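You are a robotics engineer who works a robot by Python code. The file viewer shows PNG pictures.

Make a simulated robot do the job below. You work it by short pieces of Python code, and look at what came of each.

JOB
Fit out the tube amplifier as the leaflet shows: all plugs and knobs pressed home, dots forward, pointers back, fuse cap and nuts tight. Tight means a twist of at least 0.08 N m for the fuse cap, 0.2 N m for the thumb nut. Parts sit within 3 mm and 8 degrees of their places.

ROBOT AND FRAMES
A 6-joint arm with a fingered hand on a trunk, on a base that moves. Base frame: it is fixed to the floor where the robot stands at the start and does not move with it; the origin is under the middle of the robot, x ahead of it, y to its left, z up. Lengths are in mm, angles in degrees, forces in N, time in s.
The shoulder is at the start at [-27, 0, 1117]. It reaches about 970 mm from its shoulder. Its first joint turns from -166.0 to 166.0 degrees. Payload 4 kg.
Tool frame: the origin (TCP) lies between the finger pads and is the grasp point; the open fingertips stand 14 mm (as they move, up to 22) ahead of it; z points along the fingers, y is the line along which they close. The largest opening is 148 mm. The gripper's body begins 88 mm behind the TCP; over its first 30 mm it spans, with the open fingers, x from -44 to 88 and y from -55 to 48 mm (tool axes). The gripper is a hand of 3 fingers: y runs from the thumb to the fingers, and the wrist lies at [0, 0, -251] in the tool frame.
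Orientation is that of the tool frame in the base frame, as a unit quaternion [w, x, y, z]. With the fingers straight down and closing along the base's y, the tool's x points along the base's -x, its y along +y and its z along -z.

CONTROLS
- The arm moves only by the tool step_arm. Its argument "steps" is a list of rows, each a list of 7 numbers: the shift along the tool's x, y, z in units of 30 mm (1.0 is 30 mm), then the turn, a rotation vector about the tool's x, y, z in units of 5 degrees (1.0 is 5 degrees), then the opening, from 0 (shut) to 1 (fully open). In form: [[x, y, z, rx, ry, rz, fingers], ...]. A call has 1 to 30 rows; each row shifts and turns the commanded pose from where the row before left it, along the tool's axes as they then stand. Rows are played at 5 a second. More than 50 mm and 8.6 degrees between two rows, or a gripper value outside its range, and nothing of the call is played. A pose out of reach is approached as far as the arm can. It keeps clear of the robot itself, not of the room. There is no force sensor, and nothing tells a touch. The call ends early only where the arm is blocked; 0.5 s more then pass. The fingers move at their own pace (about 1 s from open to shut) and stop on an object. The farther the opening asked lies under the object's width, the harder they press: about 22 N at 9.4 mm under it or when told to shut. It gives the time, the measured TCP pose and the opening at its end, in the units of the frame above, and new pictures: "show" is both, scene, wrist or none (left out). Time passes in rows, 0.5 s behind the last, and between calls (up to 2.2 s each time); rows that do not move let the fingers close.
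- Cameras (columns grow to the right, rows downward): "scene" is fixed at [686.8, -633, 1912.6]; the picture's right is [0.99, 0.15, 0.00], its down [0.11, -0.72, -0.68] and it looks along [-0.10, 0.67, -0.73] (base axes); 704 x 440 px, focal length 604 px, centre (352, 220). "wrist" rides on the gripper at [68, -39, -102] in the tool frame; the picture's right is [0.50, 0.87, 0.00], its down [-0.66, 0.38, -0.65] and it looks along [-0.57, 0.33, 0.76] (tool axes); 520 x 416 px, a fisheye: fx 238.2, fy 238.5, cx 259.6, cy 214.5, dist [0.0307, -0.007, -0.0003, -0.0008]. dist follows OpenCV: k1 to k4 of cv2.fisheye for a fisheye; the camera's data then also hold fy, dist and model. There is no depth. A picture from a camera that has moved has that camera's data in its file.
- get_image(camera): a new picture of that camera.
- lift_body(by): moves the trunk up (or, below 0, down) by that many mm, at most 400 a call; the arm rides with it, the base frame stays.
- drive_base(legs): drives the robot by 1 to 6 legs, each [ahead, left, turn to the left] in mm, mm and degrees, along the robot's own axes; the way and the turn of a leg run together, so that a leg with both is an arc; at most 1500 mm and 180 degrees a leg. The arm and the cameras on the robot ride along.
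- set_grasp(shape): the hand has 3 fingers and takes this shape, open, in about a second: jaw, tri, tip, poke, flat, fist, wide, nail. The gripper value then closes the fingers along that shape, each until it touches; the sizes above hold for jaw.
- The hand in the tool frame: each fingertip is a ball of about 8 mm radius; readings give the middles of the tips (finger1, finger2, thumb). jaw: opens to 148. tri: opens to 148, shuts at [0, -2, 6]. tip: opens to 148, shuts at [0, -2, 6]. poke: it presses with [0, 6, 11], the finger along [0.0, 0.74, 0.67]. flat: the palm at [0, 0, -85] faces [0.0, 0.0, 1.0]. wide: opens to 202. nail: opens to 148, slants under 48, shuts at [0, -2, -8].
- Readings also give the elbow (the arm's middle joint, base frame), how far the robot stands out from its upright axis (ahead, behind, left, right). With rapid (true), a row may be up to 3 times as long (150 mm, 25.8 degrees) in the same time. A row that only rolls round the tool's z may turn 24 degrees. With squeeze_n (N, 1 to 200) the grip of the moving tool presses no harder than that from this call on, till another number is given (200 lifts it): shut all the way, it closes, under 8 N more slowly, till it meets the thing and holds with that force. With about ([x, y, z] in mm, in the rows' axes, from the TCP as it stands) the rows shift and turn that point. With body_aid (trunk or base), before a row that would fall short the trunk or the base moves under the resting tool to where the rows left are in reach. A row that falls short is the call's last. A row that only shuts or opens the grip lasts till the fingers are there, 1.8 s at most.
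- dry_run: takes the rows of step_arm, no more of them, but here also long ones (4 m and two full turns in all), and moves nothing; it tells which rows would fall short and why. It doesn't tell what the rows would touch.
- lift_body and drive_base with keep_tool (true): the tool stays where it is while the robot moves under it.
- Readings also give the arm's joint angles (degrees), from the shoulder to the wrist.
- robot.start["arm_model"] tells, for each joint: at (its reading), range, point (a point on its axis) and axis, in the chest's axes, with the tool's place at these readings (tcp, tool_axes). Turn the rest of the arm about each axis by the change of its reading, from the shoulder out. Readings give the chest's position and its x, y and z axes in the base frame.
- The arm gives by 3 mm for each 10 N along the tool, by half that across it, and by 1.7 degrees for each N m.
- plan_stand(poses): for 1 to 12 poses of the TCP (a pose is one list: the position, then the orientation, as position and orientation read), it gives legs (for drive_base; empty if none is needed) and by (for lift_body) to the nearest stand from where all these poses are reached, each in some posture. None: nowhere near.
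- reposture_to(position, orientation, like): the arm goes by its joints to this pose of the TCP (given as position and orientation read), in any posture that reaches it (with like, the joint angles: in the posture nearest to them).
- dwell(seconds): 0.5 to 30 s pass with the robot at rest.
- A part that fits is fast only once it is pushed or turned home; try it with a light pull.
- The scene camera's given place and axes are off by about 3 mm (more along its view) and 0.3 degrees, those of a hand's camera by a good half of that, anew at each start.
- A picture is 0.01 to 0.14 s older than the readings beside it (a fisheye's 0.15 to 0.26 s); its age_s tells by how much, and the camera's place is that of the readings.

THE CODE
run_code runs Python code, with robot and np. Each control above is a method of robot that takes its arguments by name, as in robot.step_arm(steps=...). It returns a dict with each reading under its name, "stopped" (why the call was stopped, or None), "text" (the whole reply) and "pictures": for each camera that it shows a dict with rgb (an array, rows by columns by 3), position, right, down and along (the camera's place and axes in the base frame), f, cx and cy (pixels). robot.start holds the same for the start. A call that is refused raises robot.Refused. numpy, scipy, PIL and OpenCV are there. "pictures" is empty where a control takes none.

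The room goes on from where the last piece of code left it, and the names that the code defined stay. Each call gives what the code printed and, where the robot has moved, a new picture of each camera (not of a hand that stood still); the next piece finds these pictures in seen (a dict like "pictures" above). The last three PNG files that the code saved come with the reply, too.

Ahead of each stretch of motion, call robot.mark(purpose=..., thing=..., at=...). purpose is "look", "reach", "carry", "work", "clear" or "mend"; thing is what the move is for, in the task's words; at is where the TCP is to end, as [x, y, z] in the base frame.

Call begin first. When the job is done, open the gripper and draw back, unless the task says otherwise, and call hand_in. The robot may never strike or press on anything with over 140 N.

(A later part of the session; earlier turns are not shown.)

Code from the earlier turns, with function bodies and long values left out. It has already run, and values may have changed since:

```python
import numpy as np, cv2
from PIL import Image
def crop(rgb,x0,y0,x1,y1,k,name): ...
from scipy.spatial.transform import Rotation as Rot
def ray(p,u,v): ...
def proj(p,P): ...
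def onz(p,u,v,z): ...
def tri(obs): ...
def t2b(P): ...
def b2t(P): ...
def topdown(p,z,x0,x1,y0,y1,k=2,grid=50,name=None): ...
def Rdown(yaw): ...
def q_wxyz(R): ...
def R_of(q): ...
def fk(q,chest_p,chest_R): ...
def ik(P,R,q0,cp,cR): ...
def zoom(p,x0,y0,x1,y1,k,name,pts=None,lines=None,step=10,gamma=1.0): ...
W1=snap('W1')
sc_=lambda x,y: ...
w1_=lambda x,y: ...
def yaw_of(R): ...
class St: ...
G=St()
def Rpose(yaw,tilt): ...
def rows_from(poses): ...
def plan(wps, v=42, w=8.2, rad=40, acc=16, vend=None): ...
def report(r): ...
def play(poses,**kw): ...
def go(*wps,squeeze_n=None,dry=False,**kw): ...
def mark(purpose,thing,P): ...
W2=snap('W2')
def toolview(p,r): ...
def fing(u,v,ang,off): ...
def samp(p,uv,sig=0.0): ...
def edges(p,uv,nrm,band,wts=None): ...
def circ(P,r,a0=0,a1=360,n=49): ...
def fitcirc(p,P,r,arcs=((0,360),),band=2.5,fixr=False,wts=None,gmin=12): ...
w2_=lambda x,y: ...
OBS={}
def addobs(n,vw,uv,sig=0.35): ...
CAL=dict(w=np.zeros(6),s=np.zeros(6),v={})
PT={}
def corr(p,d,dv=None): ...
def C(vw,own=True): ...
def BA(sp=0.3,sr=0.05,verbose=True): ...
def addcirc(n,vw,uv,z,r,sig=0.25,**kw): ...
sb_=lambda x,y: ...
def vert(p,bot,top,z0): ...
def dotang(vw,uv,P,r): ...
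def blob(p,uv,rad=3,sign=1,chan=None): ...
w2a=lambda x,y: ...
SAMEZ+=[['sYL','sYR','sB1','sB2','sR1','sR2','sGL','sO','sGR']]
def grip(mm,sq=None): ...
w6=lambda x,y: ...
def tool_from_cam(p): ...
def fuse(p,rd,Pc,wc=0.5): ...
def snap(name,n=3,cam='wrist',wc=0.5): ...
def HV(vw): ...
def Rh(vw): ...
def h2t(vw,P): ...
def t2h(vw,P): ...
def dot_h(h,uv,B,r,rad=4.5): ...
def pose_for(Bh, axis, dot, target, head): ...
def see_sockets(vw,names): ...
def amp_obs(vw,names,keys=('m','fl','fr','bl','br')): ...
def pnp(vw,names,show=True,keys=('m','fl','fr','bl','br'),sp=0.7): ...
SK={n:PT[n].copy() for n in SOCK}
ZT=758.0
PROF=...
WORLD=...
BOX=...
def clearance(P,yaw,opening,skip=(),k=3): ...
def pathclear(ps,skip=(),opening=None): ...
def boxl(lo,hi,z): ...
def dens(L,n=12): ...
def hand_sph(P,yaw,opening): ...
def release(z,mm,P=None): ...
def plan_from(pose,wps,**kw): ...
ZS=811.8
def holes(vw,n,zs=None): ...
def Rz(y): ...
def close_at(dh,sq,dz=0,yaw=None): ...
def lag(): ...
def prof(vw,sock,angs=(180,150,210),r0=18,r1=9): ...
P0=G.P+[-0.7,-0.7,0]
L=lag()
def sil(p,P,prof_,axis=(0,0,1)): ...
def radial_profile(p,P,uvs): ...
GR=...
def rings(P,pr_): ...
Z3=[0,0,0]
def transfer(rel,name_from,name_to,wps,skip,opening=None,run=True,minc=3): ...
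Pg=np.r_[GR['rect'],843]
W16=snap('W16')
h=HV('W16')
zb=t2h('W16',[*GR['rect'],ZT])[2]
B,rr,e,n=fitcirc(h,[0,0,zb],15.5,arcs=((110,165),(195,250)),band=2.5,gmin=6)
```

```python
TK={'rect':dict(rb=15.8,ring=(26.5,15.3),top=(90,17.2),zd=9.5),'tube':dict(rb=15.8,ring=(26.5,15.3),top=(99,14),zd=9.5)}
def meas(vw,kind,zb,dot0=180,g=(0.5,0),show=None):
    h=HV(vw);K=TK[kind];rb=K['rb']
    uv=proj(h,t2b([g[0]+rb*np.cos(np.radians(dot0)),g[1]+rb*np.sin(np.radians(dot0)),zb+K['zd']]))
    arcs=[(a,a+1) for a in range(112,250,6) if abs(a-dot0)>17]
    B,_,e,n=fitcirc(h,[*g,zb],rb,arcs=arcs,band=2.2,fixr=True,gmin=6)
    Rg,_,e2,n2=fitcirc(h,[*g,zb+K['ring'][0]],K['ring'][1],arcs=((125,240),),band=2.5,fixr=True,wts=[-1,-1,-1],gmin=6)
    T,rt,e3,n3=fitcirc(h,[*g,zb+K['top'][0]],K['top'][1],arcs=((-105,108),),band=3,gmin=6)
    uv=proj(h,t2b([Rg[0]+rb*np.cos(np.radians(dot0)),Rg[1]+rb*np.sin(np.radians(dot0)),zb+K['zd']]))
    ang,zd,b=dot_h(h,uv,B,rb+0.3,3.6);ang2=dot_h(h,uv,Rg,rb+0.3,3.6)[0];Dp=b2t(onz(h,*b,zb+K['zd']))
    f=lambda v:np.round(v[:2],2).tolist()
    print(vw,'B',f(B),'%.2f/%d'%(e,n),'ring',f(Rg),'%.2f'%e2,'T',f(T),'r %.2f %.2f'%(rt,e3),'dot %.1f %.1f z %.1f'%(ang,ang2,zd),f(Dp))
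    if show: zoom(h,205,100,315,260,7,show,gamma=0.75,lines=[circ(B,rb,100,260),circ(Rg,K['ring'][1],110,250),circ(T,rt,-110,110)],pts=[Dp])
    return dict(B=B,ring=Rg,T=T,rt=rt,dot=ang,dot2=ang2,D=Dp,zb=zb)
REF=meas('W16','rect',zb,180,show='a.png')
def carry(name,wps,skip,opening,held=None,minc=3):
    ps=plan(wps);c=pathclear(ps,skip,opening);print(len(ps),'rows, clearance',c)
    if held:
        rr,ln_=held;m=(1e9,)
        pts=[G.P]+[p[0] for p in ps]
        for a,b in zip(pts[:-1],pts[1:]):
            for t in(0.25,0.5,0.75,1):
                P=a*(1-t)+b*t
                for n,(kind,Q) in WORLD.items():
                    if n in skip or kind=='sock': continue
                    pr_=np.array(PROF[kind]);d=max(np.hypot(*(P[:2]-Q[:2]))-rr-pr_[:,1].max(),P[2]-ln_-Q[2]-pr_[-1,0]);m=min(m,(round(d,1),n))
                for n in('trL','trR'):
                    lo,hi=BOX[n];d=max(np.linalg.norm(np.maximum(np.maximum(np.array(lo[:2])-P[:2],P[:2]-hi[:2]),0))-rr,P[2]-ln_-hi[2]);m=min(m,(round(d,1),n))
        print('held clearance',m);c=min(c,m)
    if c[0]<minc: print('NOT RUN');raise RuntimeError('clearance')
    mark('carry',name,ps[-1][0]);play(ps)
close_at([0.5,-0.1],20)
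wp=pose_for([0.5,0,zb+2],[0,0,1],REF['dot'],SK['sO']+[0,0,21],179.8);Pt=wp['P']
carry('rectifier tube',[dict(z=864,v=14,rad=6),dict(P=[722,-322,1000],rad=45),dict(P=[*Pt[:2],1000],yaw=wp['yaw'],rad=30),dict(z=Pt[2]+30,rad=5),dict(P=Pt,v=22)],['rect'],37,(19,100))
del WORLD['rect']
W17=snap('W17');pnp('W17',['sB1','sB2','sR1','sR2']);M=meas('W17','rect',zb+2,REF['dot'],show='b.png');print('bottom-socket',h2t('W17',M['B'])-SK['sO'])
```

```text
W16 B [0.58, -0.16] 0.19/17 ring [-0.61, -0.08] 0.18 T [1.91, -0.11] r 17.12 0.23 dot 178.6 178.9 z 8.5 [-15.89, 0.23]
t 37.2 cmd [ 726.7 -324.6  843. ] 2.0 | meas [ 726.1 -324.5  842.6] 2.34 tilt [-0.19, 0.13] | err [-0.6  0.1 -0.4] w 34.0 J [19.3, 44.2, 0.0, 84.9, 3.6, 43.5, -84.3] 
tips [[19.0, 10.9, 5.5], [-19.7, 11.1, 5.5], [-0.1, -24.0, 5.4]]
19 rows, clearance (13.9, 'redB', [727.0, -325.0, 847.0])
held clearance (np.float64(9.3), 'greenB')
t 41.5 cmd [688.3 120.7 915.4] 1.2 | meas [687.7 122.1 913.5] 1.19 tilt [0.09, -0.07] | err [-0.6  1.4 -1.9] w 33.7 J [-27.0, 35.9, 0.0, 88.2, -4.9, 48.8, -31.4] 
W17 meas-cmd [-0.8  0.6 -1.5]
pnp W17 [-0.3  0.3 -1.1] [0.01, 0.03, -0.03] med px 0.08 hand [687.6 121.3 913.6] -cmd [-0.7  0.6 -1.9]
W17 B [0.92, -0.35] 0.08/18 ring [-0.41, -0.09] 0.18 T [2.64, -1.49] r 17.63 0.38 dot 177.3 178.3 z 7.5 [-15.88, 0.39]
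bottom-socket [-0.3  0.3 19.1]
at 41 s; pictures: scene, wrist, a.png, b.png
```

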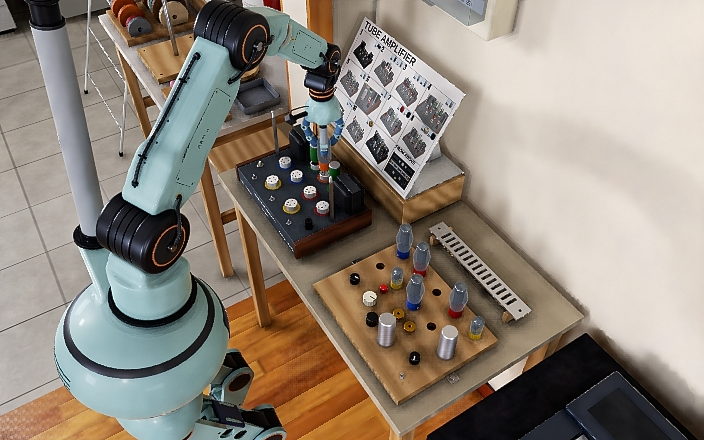

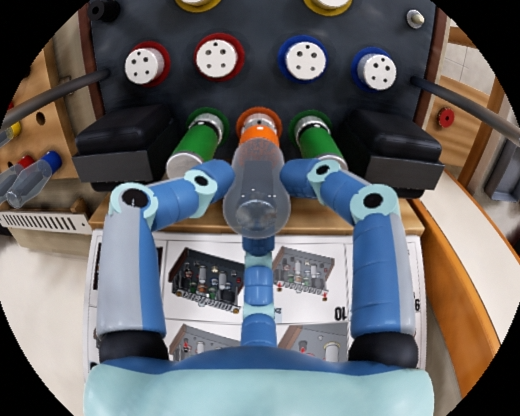

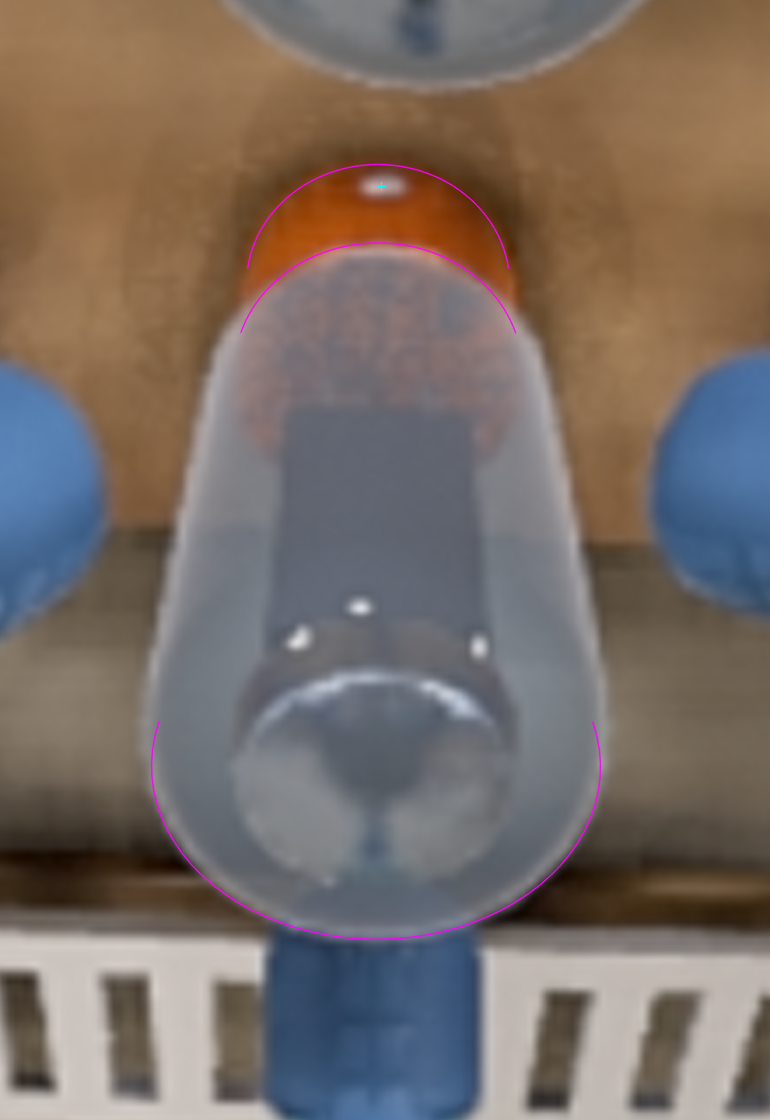

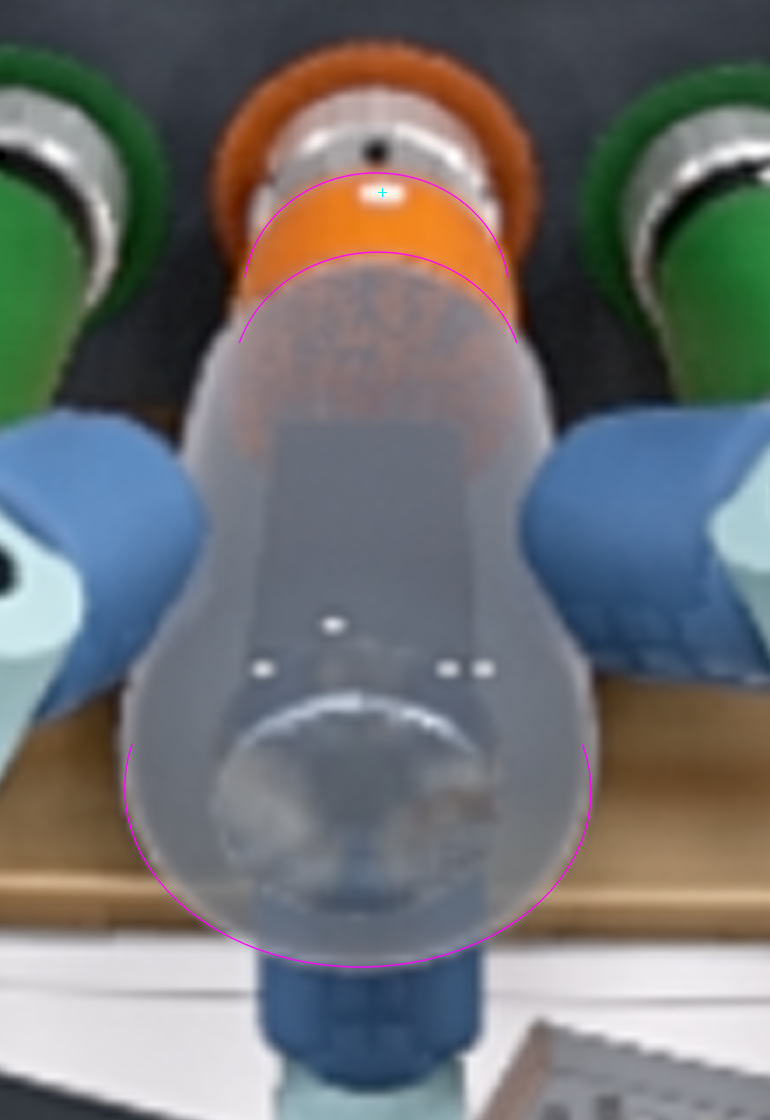

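```python
def align(vw,B,axis,dot,target,head=179.8,gain_t=1.0):
    M_,o=Rh(vw);a=M_.apply(np.array(axis,float)/np.linalg.norm(axis));dR=np.cross(a,[0,0,1])*gain_t
    dv=M_.apply([np.cos(np.radians(dot)),np.sin(np.radians(dot)),0]);dy=(head-np.degrees(np.arctan2(dv[1],dv[0]))+180)%360-180
    Bt=o+(Rot.from_rotvec(dR)*Rz(dy)*M_).apply(B);d=np.array(target)-Bt
    print('align: shift',d[:2],'gap %.1f'%-d[2],'turn %.1f'%dy,'tilt',np.degrees(dR)[:2])
    return dict(P=G.P+[d[0],d[1],0],yaw=G.yaw+dy,tilt=G.tilt+dR),-d[2]
def insert(name,wp,gap,enter=7,over=9,maxlag=4.5):
    z0=G.P[2];mark('work',name,[*wp['P'][:2],z0-gap])
    go(dict(wp,P=wp['P']-[0,0,max(gap-17.5,0)],v=6,rad=1),dict(z=z0-gap+enter,v=5))
    L=lag();print('lag',L)
    if L[2]<maxlag: go(dict(z=z0-gap-over,v=6));return True
    print('BLOCKED');return False
def inhand(vw,kind,REF,slip=3,show=None):
    M=meas(vw,kind,REF['zb']+slip,REF['dot'],show=show);K=TK[kind]
    dR=M['ring']-REF['ring'];dT=M['T']-REF['T'];dB=M['B']-REF['B'];hh=K['top'][0]-K['ring'][0]
    ax=np.r_[(dT-dR)[:2],hh];Bh=REF['B']+np.r_[0.6*(dR[:2]-ax[:2]/hh*K['ring'][0])+0.4*dB[:2],slip]
    Bd=Bh[:2]+ax[:2]/hh*K['zd'];dot=(np.degrees(np.arcsin(np.clip(-(M['D'][1]-Bd[1])/(K['rb']+0.3),-1,1)))+180)
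    print('B',np.round(Bh,2).tolist(),'lean deg',np.degrees(ax[:2]/hh),'dot %.1f'%dot)
    return Bh-np.r_[ax[:2]/hh*10,10],ax,dot
Bp,ax,dot=inhand('W17','rect',REF)
wp,gap=align('W17',Bp,ax,dot,SK['sO']-[0,0,10]);insert('rectifier tube',wp,gap)
W18=snap('W18',wc=0);pnp('W18',['sB1','sB2','sR1','sR2']);prof('W18','sO')
def seated(vw,kind,sock,REF,show='a.png'):
    Sh=t2h(vw,SK[sock]);M=meas(vw,kind,Sh[2],REF['dot'],g=Sh[:2],show=show);K=TK[kind]
    Ax=t2h(vw,SK[sock]+[0,0,K['top'][0]])-Sh;Rf=REF['B']
    eR=(M['ring']-Sh-(REF['ring']-Rf))[:2]-Ax[:2]*K['ring'][0]/K['top'][0];eT=(M['T']-Sh-(REF['T']-Rf))[:2]-Ax[:2]
    print('socket in hand',Sh,'slip %.1f'%(Sh[2]-REF['zb']),'ring off',np.round(eR,2).tolist(),'top off',np.round(eT,2).tolist(),'=> gap ~%.1f'%(eR[0]/((79-15)/(102-Sh[2]-K['ring'][0]))))
seated('W18','rect','sO',REF)
```

```text
W17 B [0.59, -0.33] 0.08/18 ring [-0.86, -0.05] 0.35 T [1.87, -1.46] r 17.37 0.39 dot 177.4 178.5 z 7.4 [-16.25, 0.39]
B [0.39, 0.14, -81.58] lean deg [ 0.2 -1.2] dot 178.4
align: shift [0.6 1. ] gap 20.1 turn 0.2 tilt [-1.3 -0.2]
t 42.7 cmd [688.9 121.7 902.3] 1.4 | meas [688.5 122.  902.2] 1.64 tilt [-1.21, -0.14] | err [-0.3  0.3 -0.1] w 34.1 J [-27.5, 37.4, 0.0, 87.7, -6.7, 48.3, -30.0] 
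lag [ 0.   0.5 -0.3]
t 43.6 cmd [688.9 121.7 886.3] 1.4 | meas [689.8 123.8 893.7] 1.65 tilt [-1.31, -0.49] | err [1.  2.1 7.4] w 34.5 J [-27.4, 38.3, 0.0, 87.6, -6.8, 47.4, -30.0] 
W18 meas-cmd [0.7 1.1 8.1]
pnp W18 [-0.6 -0.3 -1.4] [-0.0, 0.04, -0.03] med px 0.07 hand [689.  122.5 892.9] -cmd [0.1 0.8 6.6]
W18 180 [154 160 167 176 191 196 162 123 140 183 210 207 178 147 123 109 102 101]
W18 150 [153 155 161 168 164 143 121 107 100  97  97  98  98  99 100 101 102 103]
W18 210 [138 139 142 139 124 106  91  82  81  83  85  84  84  85  88  91  92  94]
W18 B [0.26, -0.08] 0.11/18 ring [-0.95, -0.28] 0.18 T [1.36, -1.61] r 17.69 0.27 dot 176.5 175.9 z 3.3 [-18.02, 0.87]
socket in hand [ -0.7  -0.1 -81.1] slip 3.5 ring off [0.81, 0.27] top off [0.2, 0.34] => gap ~2.0
at 44 s; pictures: scene, wrist, a.png
```

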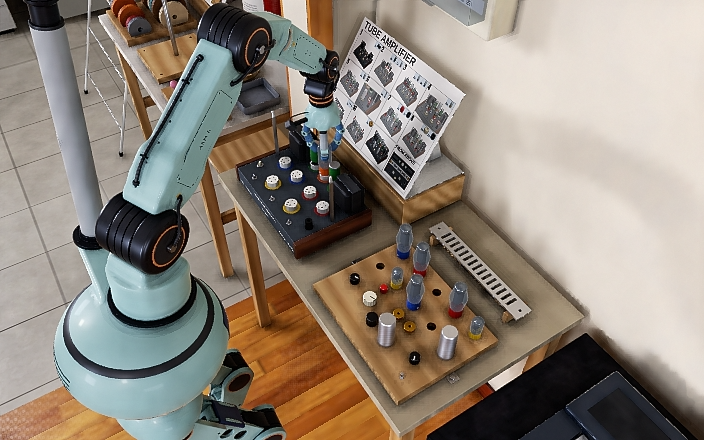

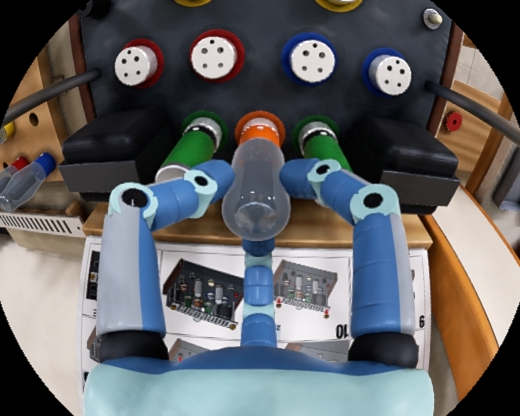

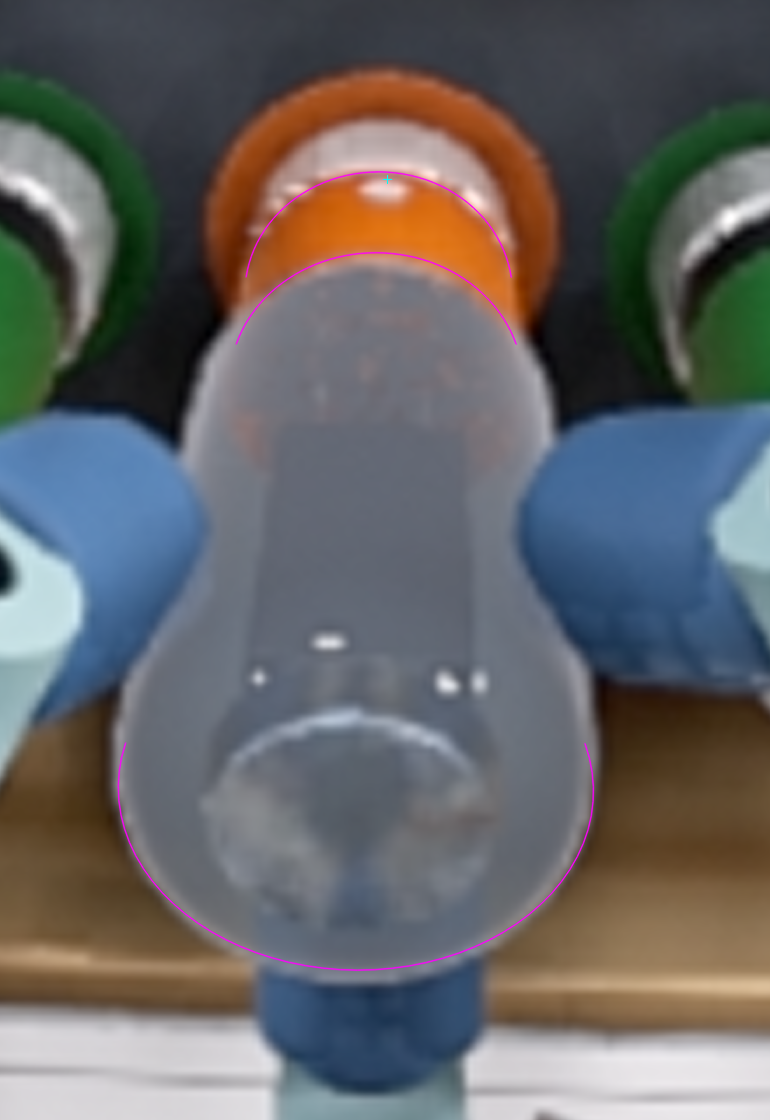

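```python
go(dict(z=G.P[2]-4,v=3))
W19=snap('W19',wc=0);pnp('W19',['sB1','sB2','sR1','sR2']);prof('W19','sO');seated('W19','rect','sO',REF,show=None)
Image.fromarray(np.hstack([zoom(C(v),232,105,288,150,11,None,gamma=0.8,lines=[circ(SK['sO'],16,90,270)] if v=='x' else None) for v in('W18','W19')])).save('a.png')
```

```text
t 44.3 cmd [688.9 121.7 882.3] 1.4 | meas [689.  123.1 893.9] 1.65 tilt [-1.22, -0.55] | err [ 0.1  1.4 11.6] w 36.8 J [-27.4, 38.4, 0.0, 87.6, -6.9, 47.2, -29.9] 
W19 meas-cmd [ 0.4  0.2 11.3]
pnp W19 [-0.4 -0.  -1.6] [-0.01, 0.03, 0.0] med px 0.08 hand [688.8 121.9 892. ] -cmd [-0.   0.2  9.7]
W19 180 [142 147 156 167 171 154 121 102 121 179 224 230 205 166 134 113 105 103]
W19 150 [159 165 168 167 157 140 120 103  96  95  96  98 101 103 104 104 105 106]
W19 210 [127 127 134 148 151 129  98  79  75  77  81  85  88  90  91  92  94  97]
W19 B [0.18, 0.46] 0.17/18 ring [-0.5, -0.37] 0.13 T [2.34, -0.45] r 16.97 0.28 dot 177.1 174.2 z 7.5 [-16.63, 1.26]
socket in hand [ -0.6   0.6 -80.1] slip 4.4 ring off [1.12, -0.44] top off [0.99, 0.9] => gap ~2.7
at 44 s; pictures: scene, wrist, a.png
```

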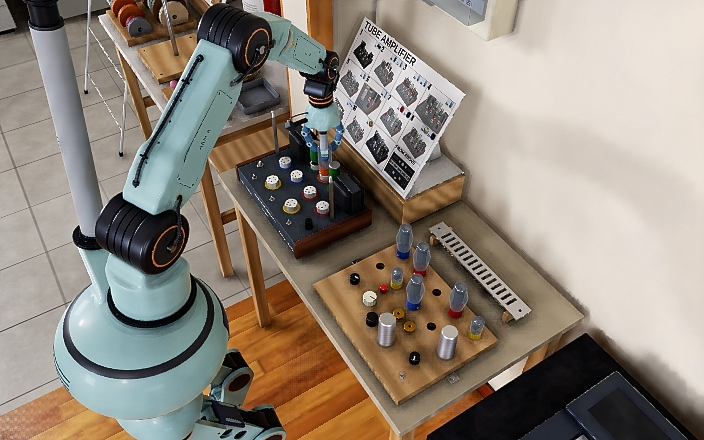

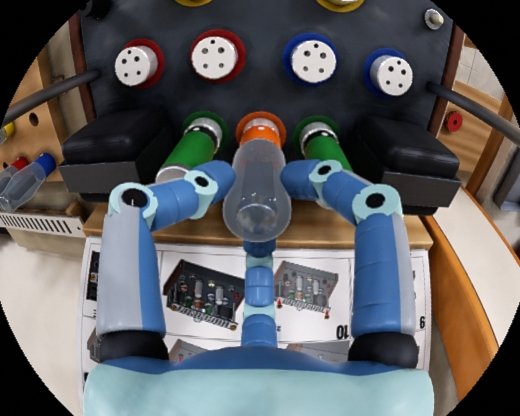

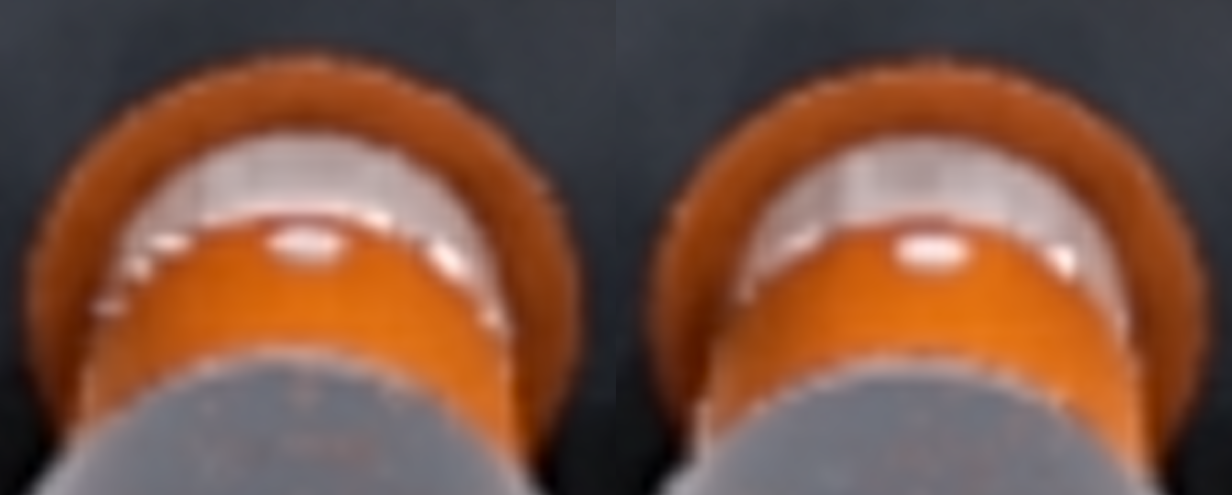

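```python
WORLD['rect']=('rect',[*SK['sO']]);TK['tube']['rb']=15.35;TK['rect']['rb']=15.35
Pg=np.r_[GR['blueA'],856.5]
transfer(release(894,46),'rectifier tube','blue tube',[dict(z=945,tilt=Z3,rad=25),dict(P=[700,20,965],open=42,rad=40),dict(P=[*Pg[:2],950],yaw=5,rad=50),dict(P=Pg+[0,0,30],rad=8),dict(P=Pg,v=20)],['rect','blueA'])
W20=snap('W20');zb=t2h('W20',[*GR['blueA'],ZT])[2]
REF=meas('W20','tube',zb,180,show='a.png')
for n,g in(('holeGA',None),('holeR',[726.2,-324.5,ZT])):
    if g: PT[n]=np.array(g)
    addcirc(n,'W20',None,ZT,10.3,0.25,band=3,wts=[1,1,1])
```

```text
13 rows, clearance (14.5, 'redA', [726.0, -188.0, 856.0])
t 45.2 cmd [688.9 121.7 894. ] 1.4 | meas [687.7 123.  893.5] 1.53 tilt [-1.34, -0.33] | err [-1.2  1.3 -0.5] w 43.7 J [-27.5, 38.1, 0.0, 87.9, -6.8, 47.4, -29.9] 
t 48.3 cmd [ 726.5 -187.5  856.5] 5.0 | meas [ 725.7 -187.4  856. ] 5.22 tilt [-0.1, 0.06] | err [-0.8  0.1 -0.5] w 43.8 J [5.8, 38.7, 0.0, 93.0, 1.3, 40.3, -72.1] 
W20 meas-cmd [-0.6  0.1  0.1]
W20 B [1.28, -0.77] 0.13/17 ring [1.43, -0.84] 0.14 T [3.04, -0.68] r 14.71 0.13 dot 174.7 174.5 z 8.7 [-14.57, 0.66]
holeGA W20 [ 659.2 -187.9  758. ] r 10.65 e 0.12 n 60
holeR W20 [ 727.8 -326.   758. ] r 10.63 e 0.05 n 60
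at 48 s; pictures: scene, wrist, a.png
```

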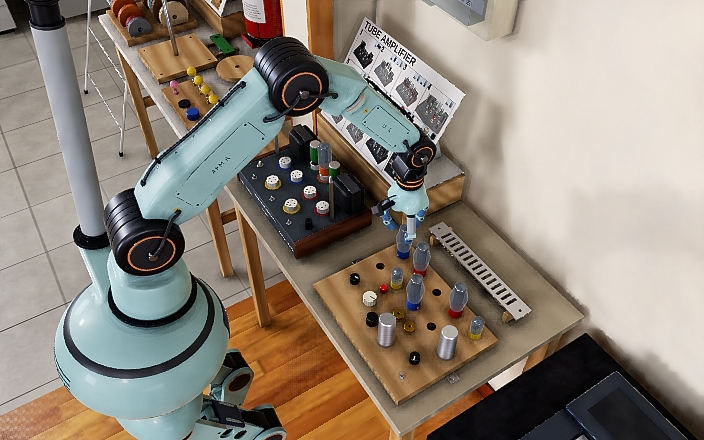

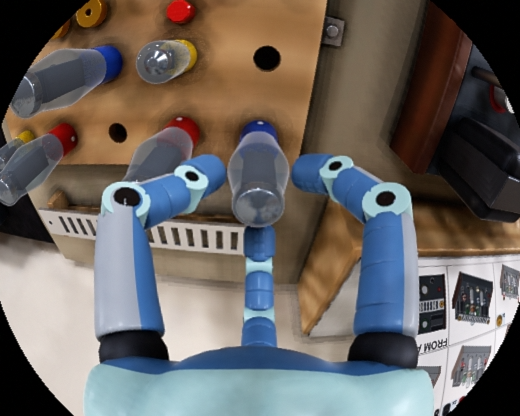

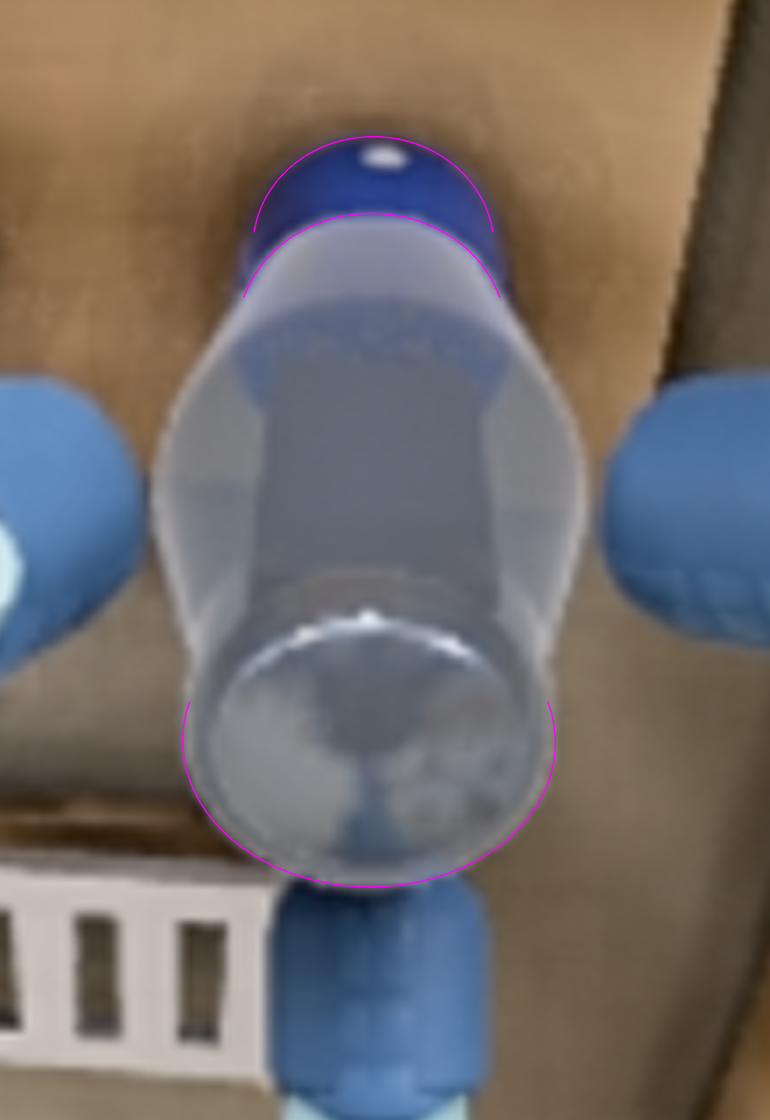

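```python
PT['holeGB']=np.array([657.9,-393,ZT])
addcirc('holeGA','W16',None,ZT,10.4,0.25,band=3,wts=[1,1,1]);addcirc('holeGB','W16',None,ZT,10.4,0.25,band=3,wts=[1,1,1])
S20=snap('S20',2,'scene')
for n in('holeGB','holeR'): addcirc(n,'S20',None,ZT,10.4,0.35,band=1.2,wts=[1,1,1])
addobs('rAd','W16',blob(W16,(344,133),3,1),0.3);addobs('rAd','W20',blob(W20,(178.5,124),3,1),0.3)
addcirc('jewel','W16',None,0,8.5,0.6,band=3);addcirc('jewel','W20',None,0,8.5,0.6,band=3)
addobs('bAd','W20',blob(W20,(259.8,122.3),3,1),0.3);addobs('bAd','W1',blob(W1,w1_(845,950),3,1),0.3);addobs('bAd','W2',blob(W2,(200+44/7,10+860/7),3,1),0.4)
addobs('nutA','W20',blob(W20,(88,12),3,-1),0.4)
SAMEZ+=[['holeGA','holeGB','holeR'],['rAd','bAd']]
BA(0.5,0.06,verbose=['holeGA','holeGB','holeR','rAd','bAd','jewel','nutA','sB2','sO','greenB','cream'])
print({v:np.round(CAL['v'][v],2).tolist() for v in('W13','W16','W20','W3','W5')})
zb=t2h('W20',[*GR['blueA'],PT['holeGA'][2]])[2];print(zb)
REF=meas('W20','tube',zb,175)
print('rect ref now',h2t('W16',meas('W16','rect',t2h('W16',PT['holeR'])[2],179)['B']),PT['holeR'])
```

```text
holeGA W16 [ 658.6 -188.9  758. ] r 10.50 e 0.06 n 60
holeGB W16 [ 658.2 -392.4  758. ] r 10.53 e 0.08 n 60
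holeGB S20 [ 658.2 -392.9  758. ] r 10.49 e 0.08 n 60
holeR S20 [ 726.5 -324.7  758. ] r 10.42 e 0.07 n 60
jewel W16 [ 622.7 -253.7  770.8] r 8.76 e 0.16 n 60
jewel W20 [ 622.3 -255.2  770.8] r 8.64 e 0.28 n 57
wrist [0.18, -1.02, -0.92, 0.0, 0.03, 0.07] +- [0.4, 1.11, 1.26, 0.08, 0.07, 0.07]
scene [-0.29, 0.91, -2.22, 0.05, 0.21, 0.03]
greenB [ 657.8 -393.   824.4] +- [0.4 0.4 1.7] W1:0.0 S0:0.1 W0:0.3 W13:0.0
cream [ 579.3 -260.1  774.7] +- [0.4 0.3 1.8] W1:0.2 S0:0.2 W2:0.3 W0:0.6 W3:0.2 W5:0.1
nutA [ 609.9 -332.1  772.1] +- [0.3 0.3 1.8] W1:0.2 S0:0.0 W13:0.1 W20:0.3
jewel [ 622.3 -253.8  772. ] +- [0.4 0.3 1.9] W2:0.2 S0:0.2 W1:0.6 W3:0.5 W5:0.2 W16:0.9 W20:0.5
rAd [ 710.8 -256.6  766.5] +- [0.5 0.3 1.9] W3:0.1 W2:0.1 W1:0.3 W16:0.3 W20:10.4
sB2 [620.9 157.6 811.8] +- [0.4 0.5 1.7] S0:0.0 W6:0.1 W7:0.1
sO [688.7 121.1 811.8] +- [0.5 0.5 1.7] S0:0.1 W6:0.1 W7:0.1
holeGA [ 658.8 -187.5  757.3] +- [0.3 0.4 1.8] W5:0.1 S5:0.2 W6:0.1 W20:0.1 W16:0.1
holeR [ 727.  -325.3  757.4] +- [0.5 0.5 1.8] W20:0.1 S20:0.4
holeGB [ 658.3 -392.5  757.3] +- [0.4 0.5 1.8] W16:0.0 S20:0.1
bAd [ 711.1 -187.8  766.5] +- [0.5 0.4 1.9] W20:0.1 W1:0.6 W2:0.1
{'W5': [0.11, 0.14, -0.24, 0.0, -0.01, 0.01], 'W6': [0.11, -0.19, -0.97, -0.0, -0.01, -0.01], 'W7': [-0.17, 0.39, 1.34, -0.0, -0.02, 0.03]}
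{'W13': [-0.04, -0.25, -0.0, -0.01, -0.02, -0.03], 'W16': [0.05, 0.1, 0.55, 0.02, 0.01, 0.0], 'W20': [-0.45, -0.09, -0.58, 0.0, 0.03, -0.02], 'W3': [0.35, -0.12, 0.56, 0.01, -0.01, -0.03], 'W5': [0.11, 0.14, -0.24, 0.0, -0.01, 0.01]}
-98.61558122091023
W20 B [1.24, -0.67] 0.13/17 ring [1.38, -0.75] 0.14 T [3.03, -0.68] r 14.71 0.15 dot 174.7 174.4 z 8.7 [-14.62, 0.78]
W16 B [0.57, -0.47] 0.13/17 ring [-0.23, -0.01] 0.19 T [2.84, -0.14] r 17.27 0.24 dot 177.1 178.7 z 8.2 [-15.53, 0.33]
rect ref now [ 726.5 -325.1  757.4] [ 727.  -325.3  757.4]
at 48 s; pictures: none, as the robot has not moved
```

```python
del OBS['rAd']['W20'];ZT=757.4
close_at([1.2,-0.7],20)
def prepose(REF,sock,slip=3,gap=21):
    return pose_for([0,0,REF['zb']+slip],[0,0,1],(REF['dot']+REF['dot2'])/2,SK[sock]+[0,0,gap],179.8)
wp=prepose(REF,'sB1');Pt=wp['P']
carry('blue tube',[dict(z=878,v=14,rad=6),dict(P=[720,-180,1040],rad=70),dict(P=[Pt[0]+2,Pt[1]-6,1040],yaw=wp['yaw'],rad=45),dict(P=Pt+[0,0,30],rad=5),dict(P=Pt,v=22)],['blueA'],29,(21,112))
del WORLD['blueA']
W21=snap('W21');pnp('W21',['sB2','sR1','sR2']);Bp,ax,dot=inhand('W21','tube',REF,show='a.png');wp,gap=align('W21',Bp,ax,dot,SK['sB1']-[0,0,10])
c=C('W21');print('mark',b2t(onz(c,*blob(c,proj(c,t2b(SK['sB1']+[-11.85,0,0])),2.4,-1),ZS))-SK['sB1'])
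zoom(c,0,0,520,260,2.5,'b.png',gamma=0.75,pts=[SK['sYL'],SK['sYR']])
```

```text
t 49.8 cmd [ 727.8 -188.1  856.5] 5.0 | meas [ 727.1 -188.3  855.2] 5.22 tilt [-0.1, 0.06] | err [-0.7 -0.2 -1.3] w 29.4 J [5.9, 38.9, 0.0, 92.7, 1.3, 40.4, -72.3] 
tips [[18.4, 11.2, 4.8], [-16.5, 10.0, 4.7], [0.3, -21.4, 5.3]]
19 rows, clearance (11.9, 'postL', [621.0, 224.0, 928.0])
held clearance (np.float64(14.2), 'rect')
t 54.0 cmd [621.  223.6 928.5] 5.3 | meas [619.6 224.1 927.1] 5.11 tilt [-0.1, 0.06] | err [-1.4  0.5 -1.4] w 28.6 J [-39.7, 35.2, 0.0, 88.6, -6.7, 50.1, -21.7] 
W21 meas-cmd [-1.3 -0.6 -0.4]
pnp W21 [-0.8  1.1  0.2] [-0.01, 0.03, 0.05] med px 0.04 hand [619.5 224.4 928.4] -cmd [-1.5  0.9 -0.1]
W21 B [-0.51, 0.7] 0.18/17 ring [-0.65, 0.25] 0.07 T [-0.77, -0.1] r 14.23 0.26 dot 175.8 174.2 z 7.8 [-16.7, 1.82]
B [-0.29, 0.57, -95.62] lean deg [-1.4 -0.3] dot 175.2
align: shift [ 4.1 -0.7] gap 21.0 turn -0.6 tilt [-0.4  1.3]
mark [-12.    0.1  -0. ]
at 54 s; pictures: scene, wrist, a.png, b.png
```

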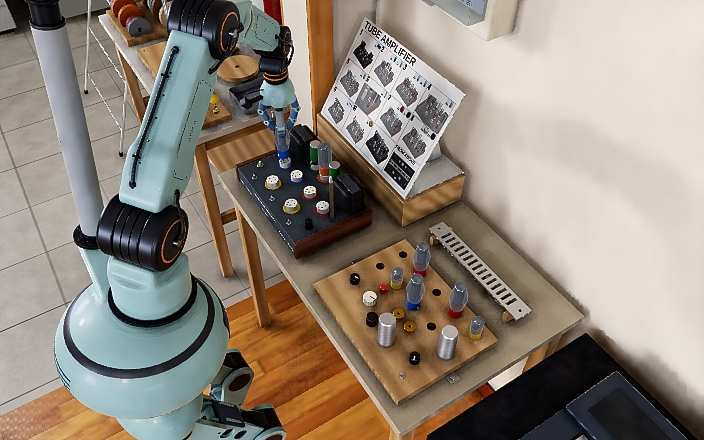

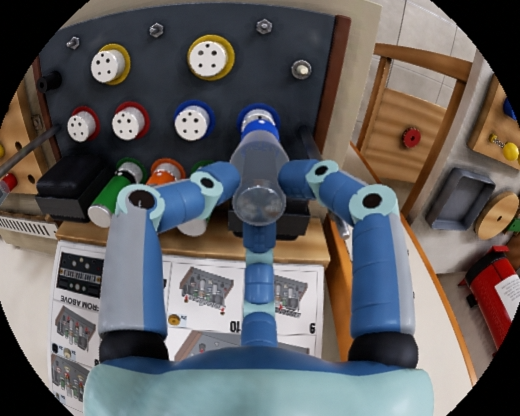

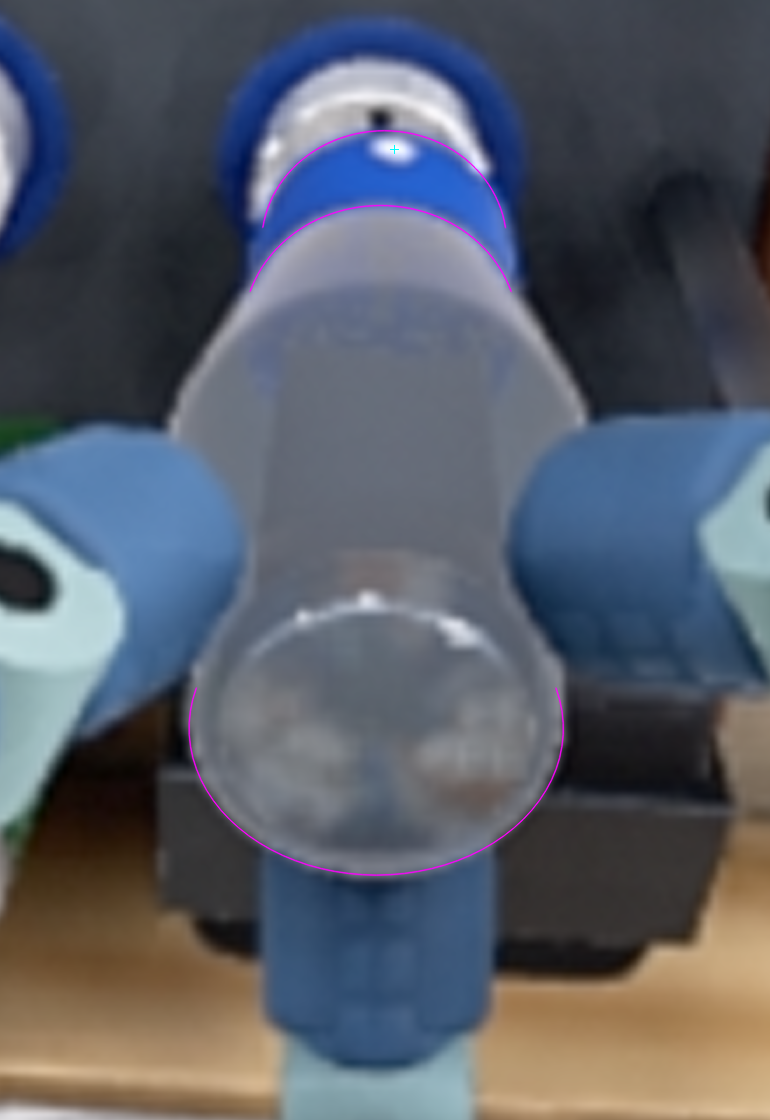

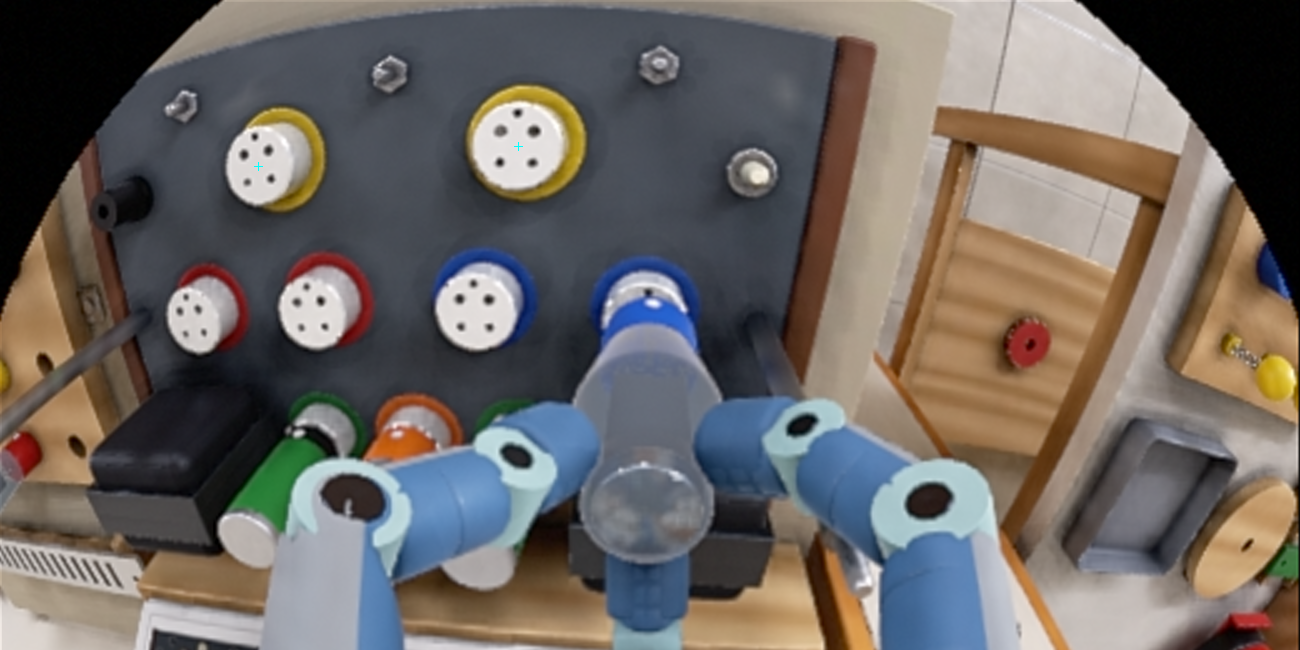

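```python
Bp,ax,dot=inhand('W21','tube',REF,slip=1.8);ax[0]*=0.6
wp,gap=align('W21',Bp,ax,dot,SK['sB1']-[0,0,10]);insert('blue tube',wp,gap,over=12)
W22=snap('W22',wc=0);pnp('W22',['sB2','sR1','sR2']);prof('W22','sB1');seated('W22','tube','sB1',REF)
```

```text
W21 B [-0.16, 0.71] 0.22/17 ring [-0.22, 0.24] 0.06 T [0.19, -0.1] r 14.41 0.25 dot 175.8 174.1 z 7.9 [-16.29, 1.83]
B [-0.01, 0.57, -96.82] lean deg [-1.  -0.3] dot 175.2
align: shift [ 2.4 -0.8] gap 19.7 turn -0.6 tilt [-0.3  0.5]
t 54.9 cmd [623.3 222.8 915.7] 4.7 | meas [623.2 223.6 914. ] 4.64 tilt [-0.48, 0.31] | err [-0.2  0.9 -1.7] w 28.6 J [-39.4, 37.0, 0.0, 87.7, -6.9, 49.8, -21.2] 
lag [-1.2  0.8 -1.6]
t 56.0 cmd [623.3 222.8 896.7] 4.7 | meas [622.2 223.1 908.1] 4.53 tilt [-0.25, 0.03] | err [-1.1  0.4 11.4] w 30.7 J [-39.4, 37.8, 0.0, 87.8, -7.0, 48.7, -21.1] 
W22 meas-cmd [-1.6  0.2 11.4]
pnp W22 [-0.3  0.5 -0. ] [-0.03, -0.0, 0.12] med px 0.06 hand [621.3 223.6 908.1] -cmd [-2.   0.9 11.4]
W22 180 [196 198 205 228 222 168 132 150 195 235 242 213 165 118  91  81  83  87]
W22 150 [178 185 195 202 195 168 129  96  80  78  82  84  85  86  87  88  88  87]
W22 210 [159 171 189 202 190 152 108  74  60  61  66  70  74  77  78  80  82  83]
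W22 B [-0.1, 0.31] 0.12/17 ring [-0.48, 0.18] 0.07 T [0.82, -0.11] r 14.51 0.18 dot 174.6 174.1 z 2.0 [-18.14, 1.73]
socket in hand [ -0.2   0.4 -96.2] slip 2.4 ring off [-0.33, -0.02] top off [-0.58, -0.07] => gap ~-0.9
at 56 s; pictures: scene, wrist, a.png
```

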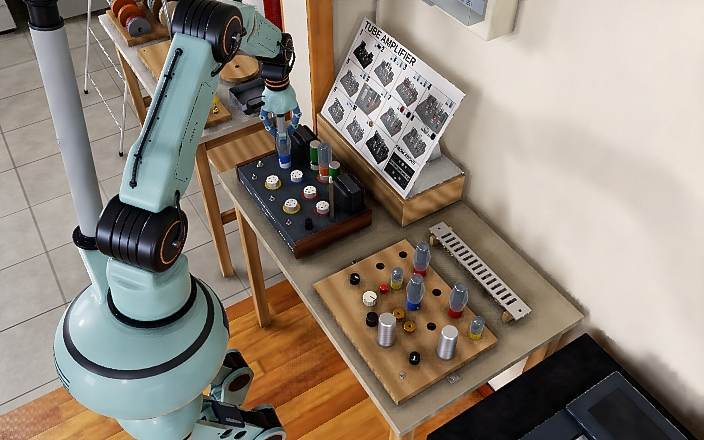

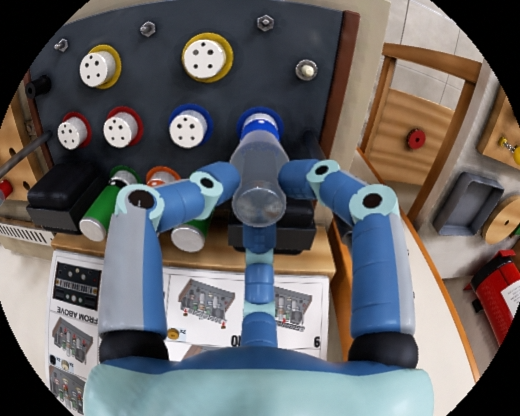

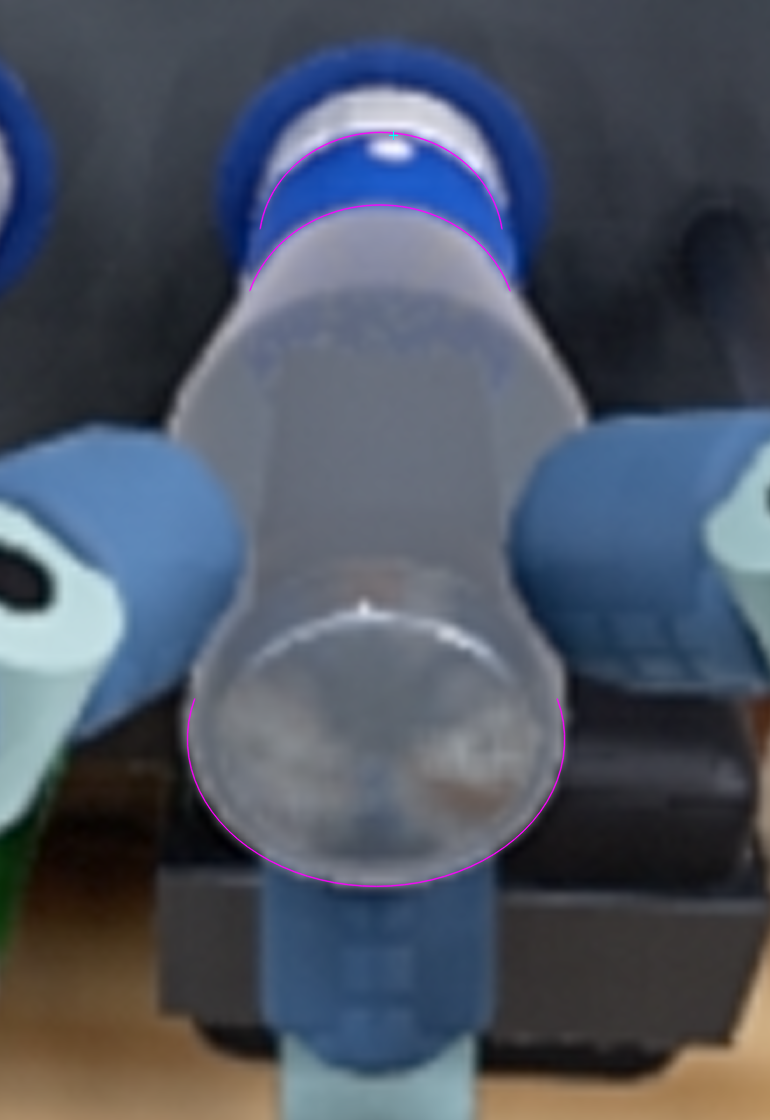

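```python
WORLD['blueA']=('tube',[*SK['sB1']])
for n in('sYL','sYR'):
    Hs=np.array([[b2t(onz(C(vw),*b,ZS)) for k,b in holes(vw,n).items()] for vw in('W21','W22')])
    LAY=np.array([(-11.85,0,0),(-5.45,5.85,0),(-5.45,-5.85,0),(5.95,5.8,0),(5.95,-5.8,0)]);print(n,(Hs-LAY).mean(1),(Hs-LAY).std(1));SK[n]=(Hs-LAY).mean((0,1))
def grasp_tube(name,vw,key,kind,dot0,sq=20):
    global REF
    snap(vw);zb=t2h(vw,[*GR[key],ZT])[2];REF=meas(vw,kind,zb,dot0,g=t2h(vw,[*GR[key],ZT])[:2],show='a.png')
    d=(REF['B'][:2]+REF['ring'][:2])/2
    assert np.linalg.norm(d)<3 and abs(REF['dot']-REF['dot2'])<5,'check'
    return d
Pg=np.r_[658.5,-325,856]
GR['blueB']=list(Pg[:2])
transfer(release(909,40),'blue tube','second blue tube',[dict(z=965,tilt=Z3,rad=25),dict(P=[625,150,985],open=42,rad=40),dict(P=[645,-60,985],yaw=40,rad=60),dict(P=[*Pg[:2],940],yaw=80,rad=45),dict(P=Pg+[0,0,30],rad=8),dict(P=Pg,v=20)],['blueA','blueB'])
d=grasp_tube('second blue tube','W23','blueB','tube',192)
```

```text
sYL [[556.5 173.5 811.8]
 [556.3 173.5 811.8]] [[0.  0.1 0. ]
 [0.  0.  0. ]]
sYR [[556.3  69.1 811.8]
 [556.3  69.  811.8]] [[0.  0.  0. ]
 [0.1 0.  0. ]]
19 rows, clearance (20.8, 'postR', [643.0, -37.0, 984.0])
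t 56.8 cmd [623.3 222.8 909. ] 4.7 | meas [622.3 222.5 908. ] 4.53 tilt [-0.48, 0.31] | err [-1.  -0.3 -1. ] w 38.5 J [-39.4, 37.6, 0.0, 88.0, -7.0, 49.0, -21.1] 
t 61.1 cmd [ 658.5 -325.   856. ] 80.0 | meas [ 658.5 -324.7  855. ] 79.95 tilt [0.21, 0.25] | err [ 0.   0.3 -1. ] w 40.8 J [22.1, 35.9, 0.0, 100.6, 5.2, 36.4, -166.3] 
W23 meas-cmd [-0.4  0.2 -0.8]
W23 B [1.94, -1.21] 0.12/17 ring [2.06, -1.16] 0.13 T [2.02, -0.24] r 14.32 0.36 dot 188.8 189.0 z 8.7 [-13.8, -3.59]
at 61 s; pictures: scene, wrist, a.png
```

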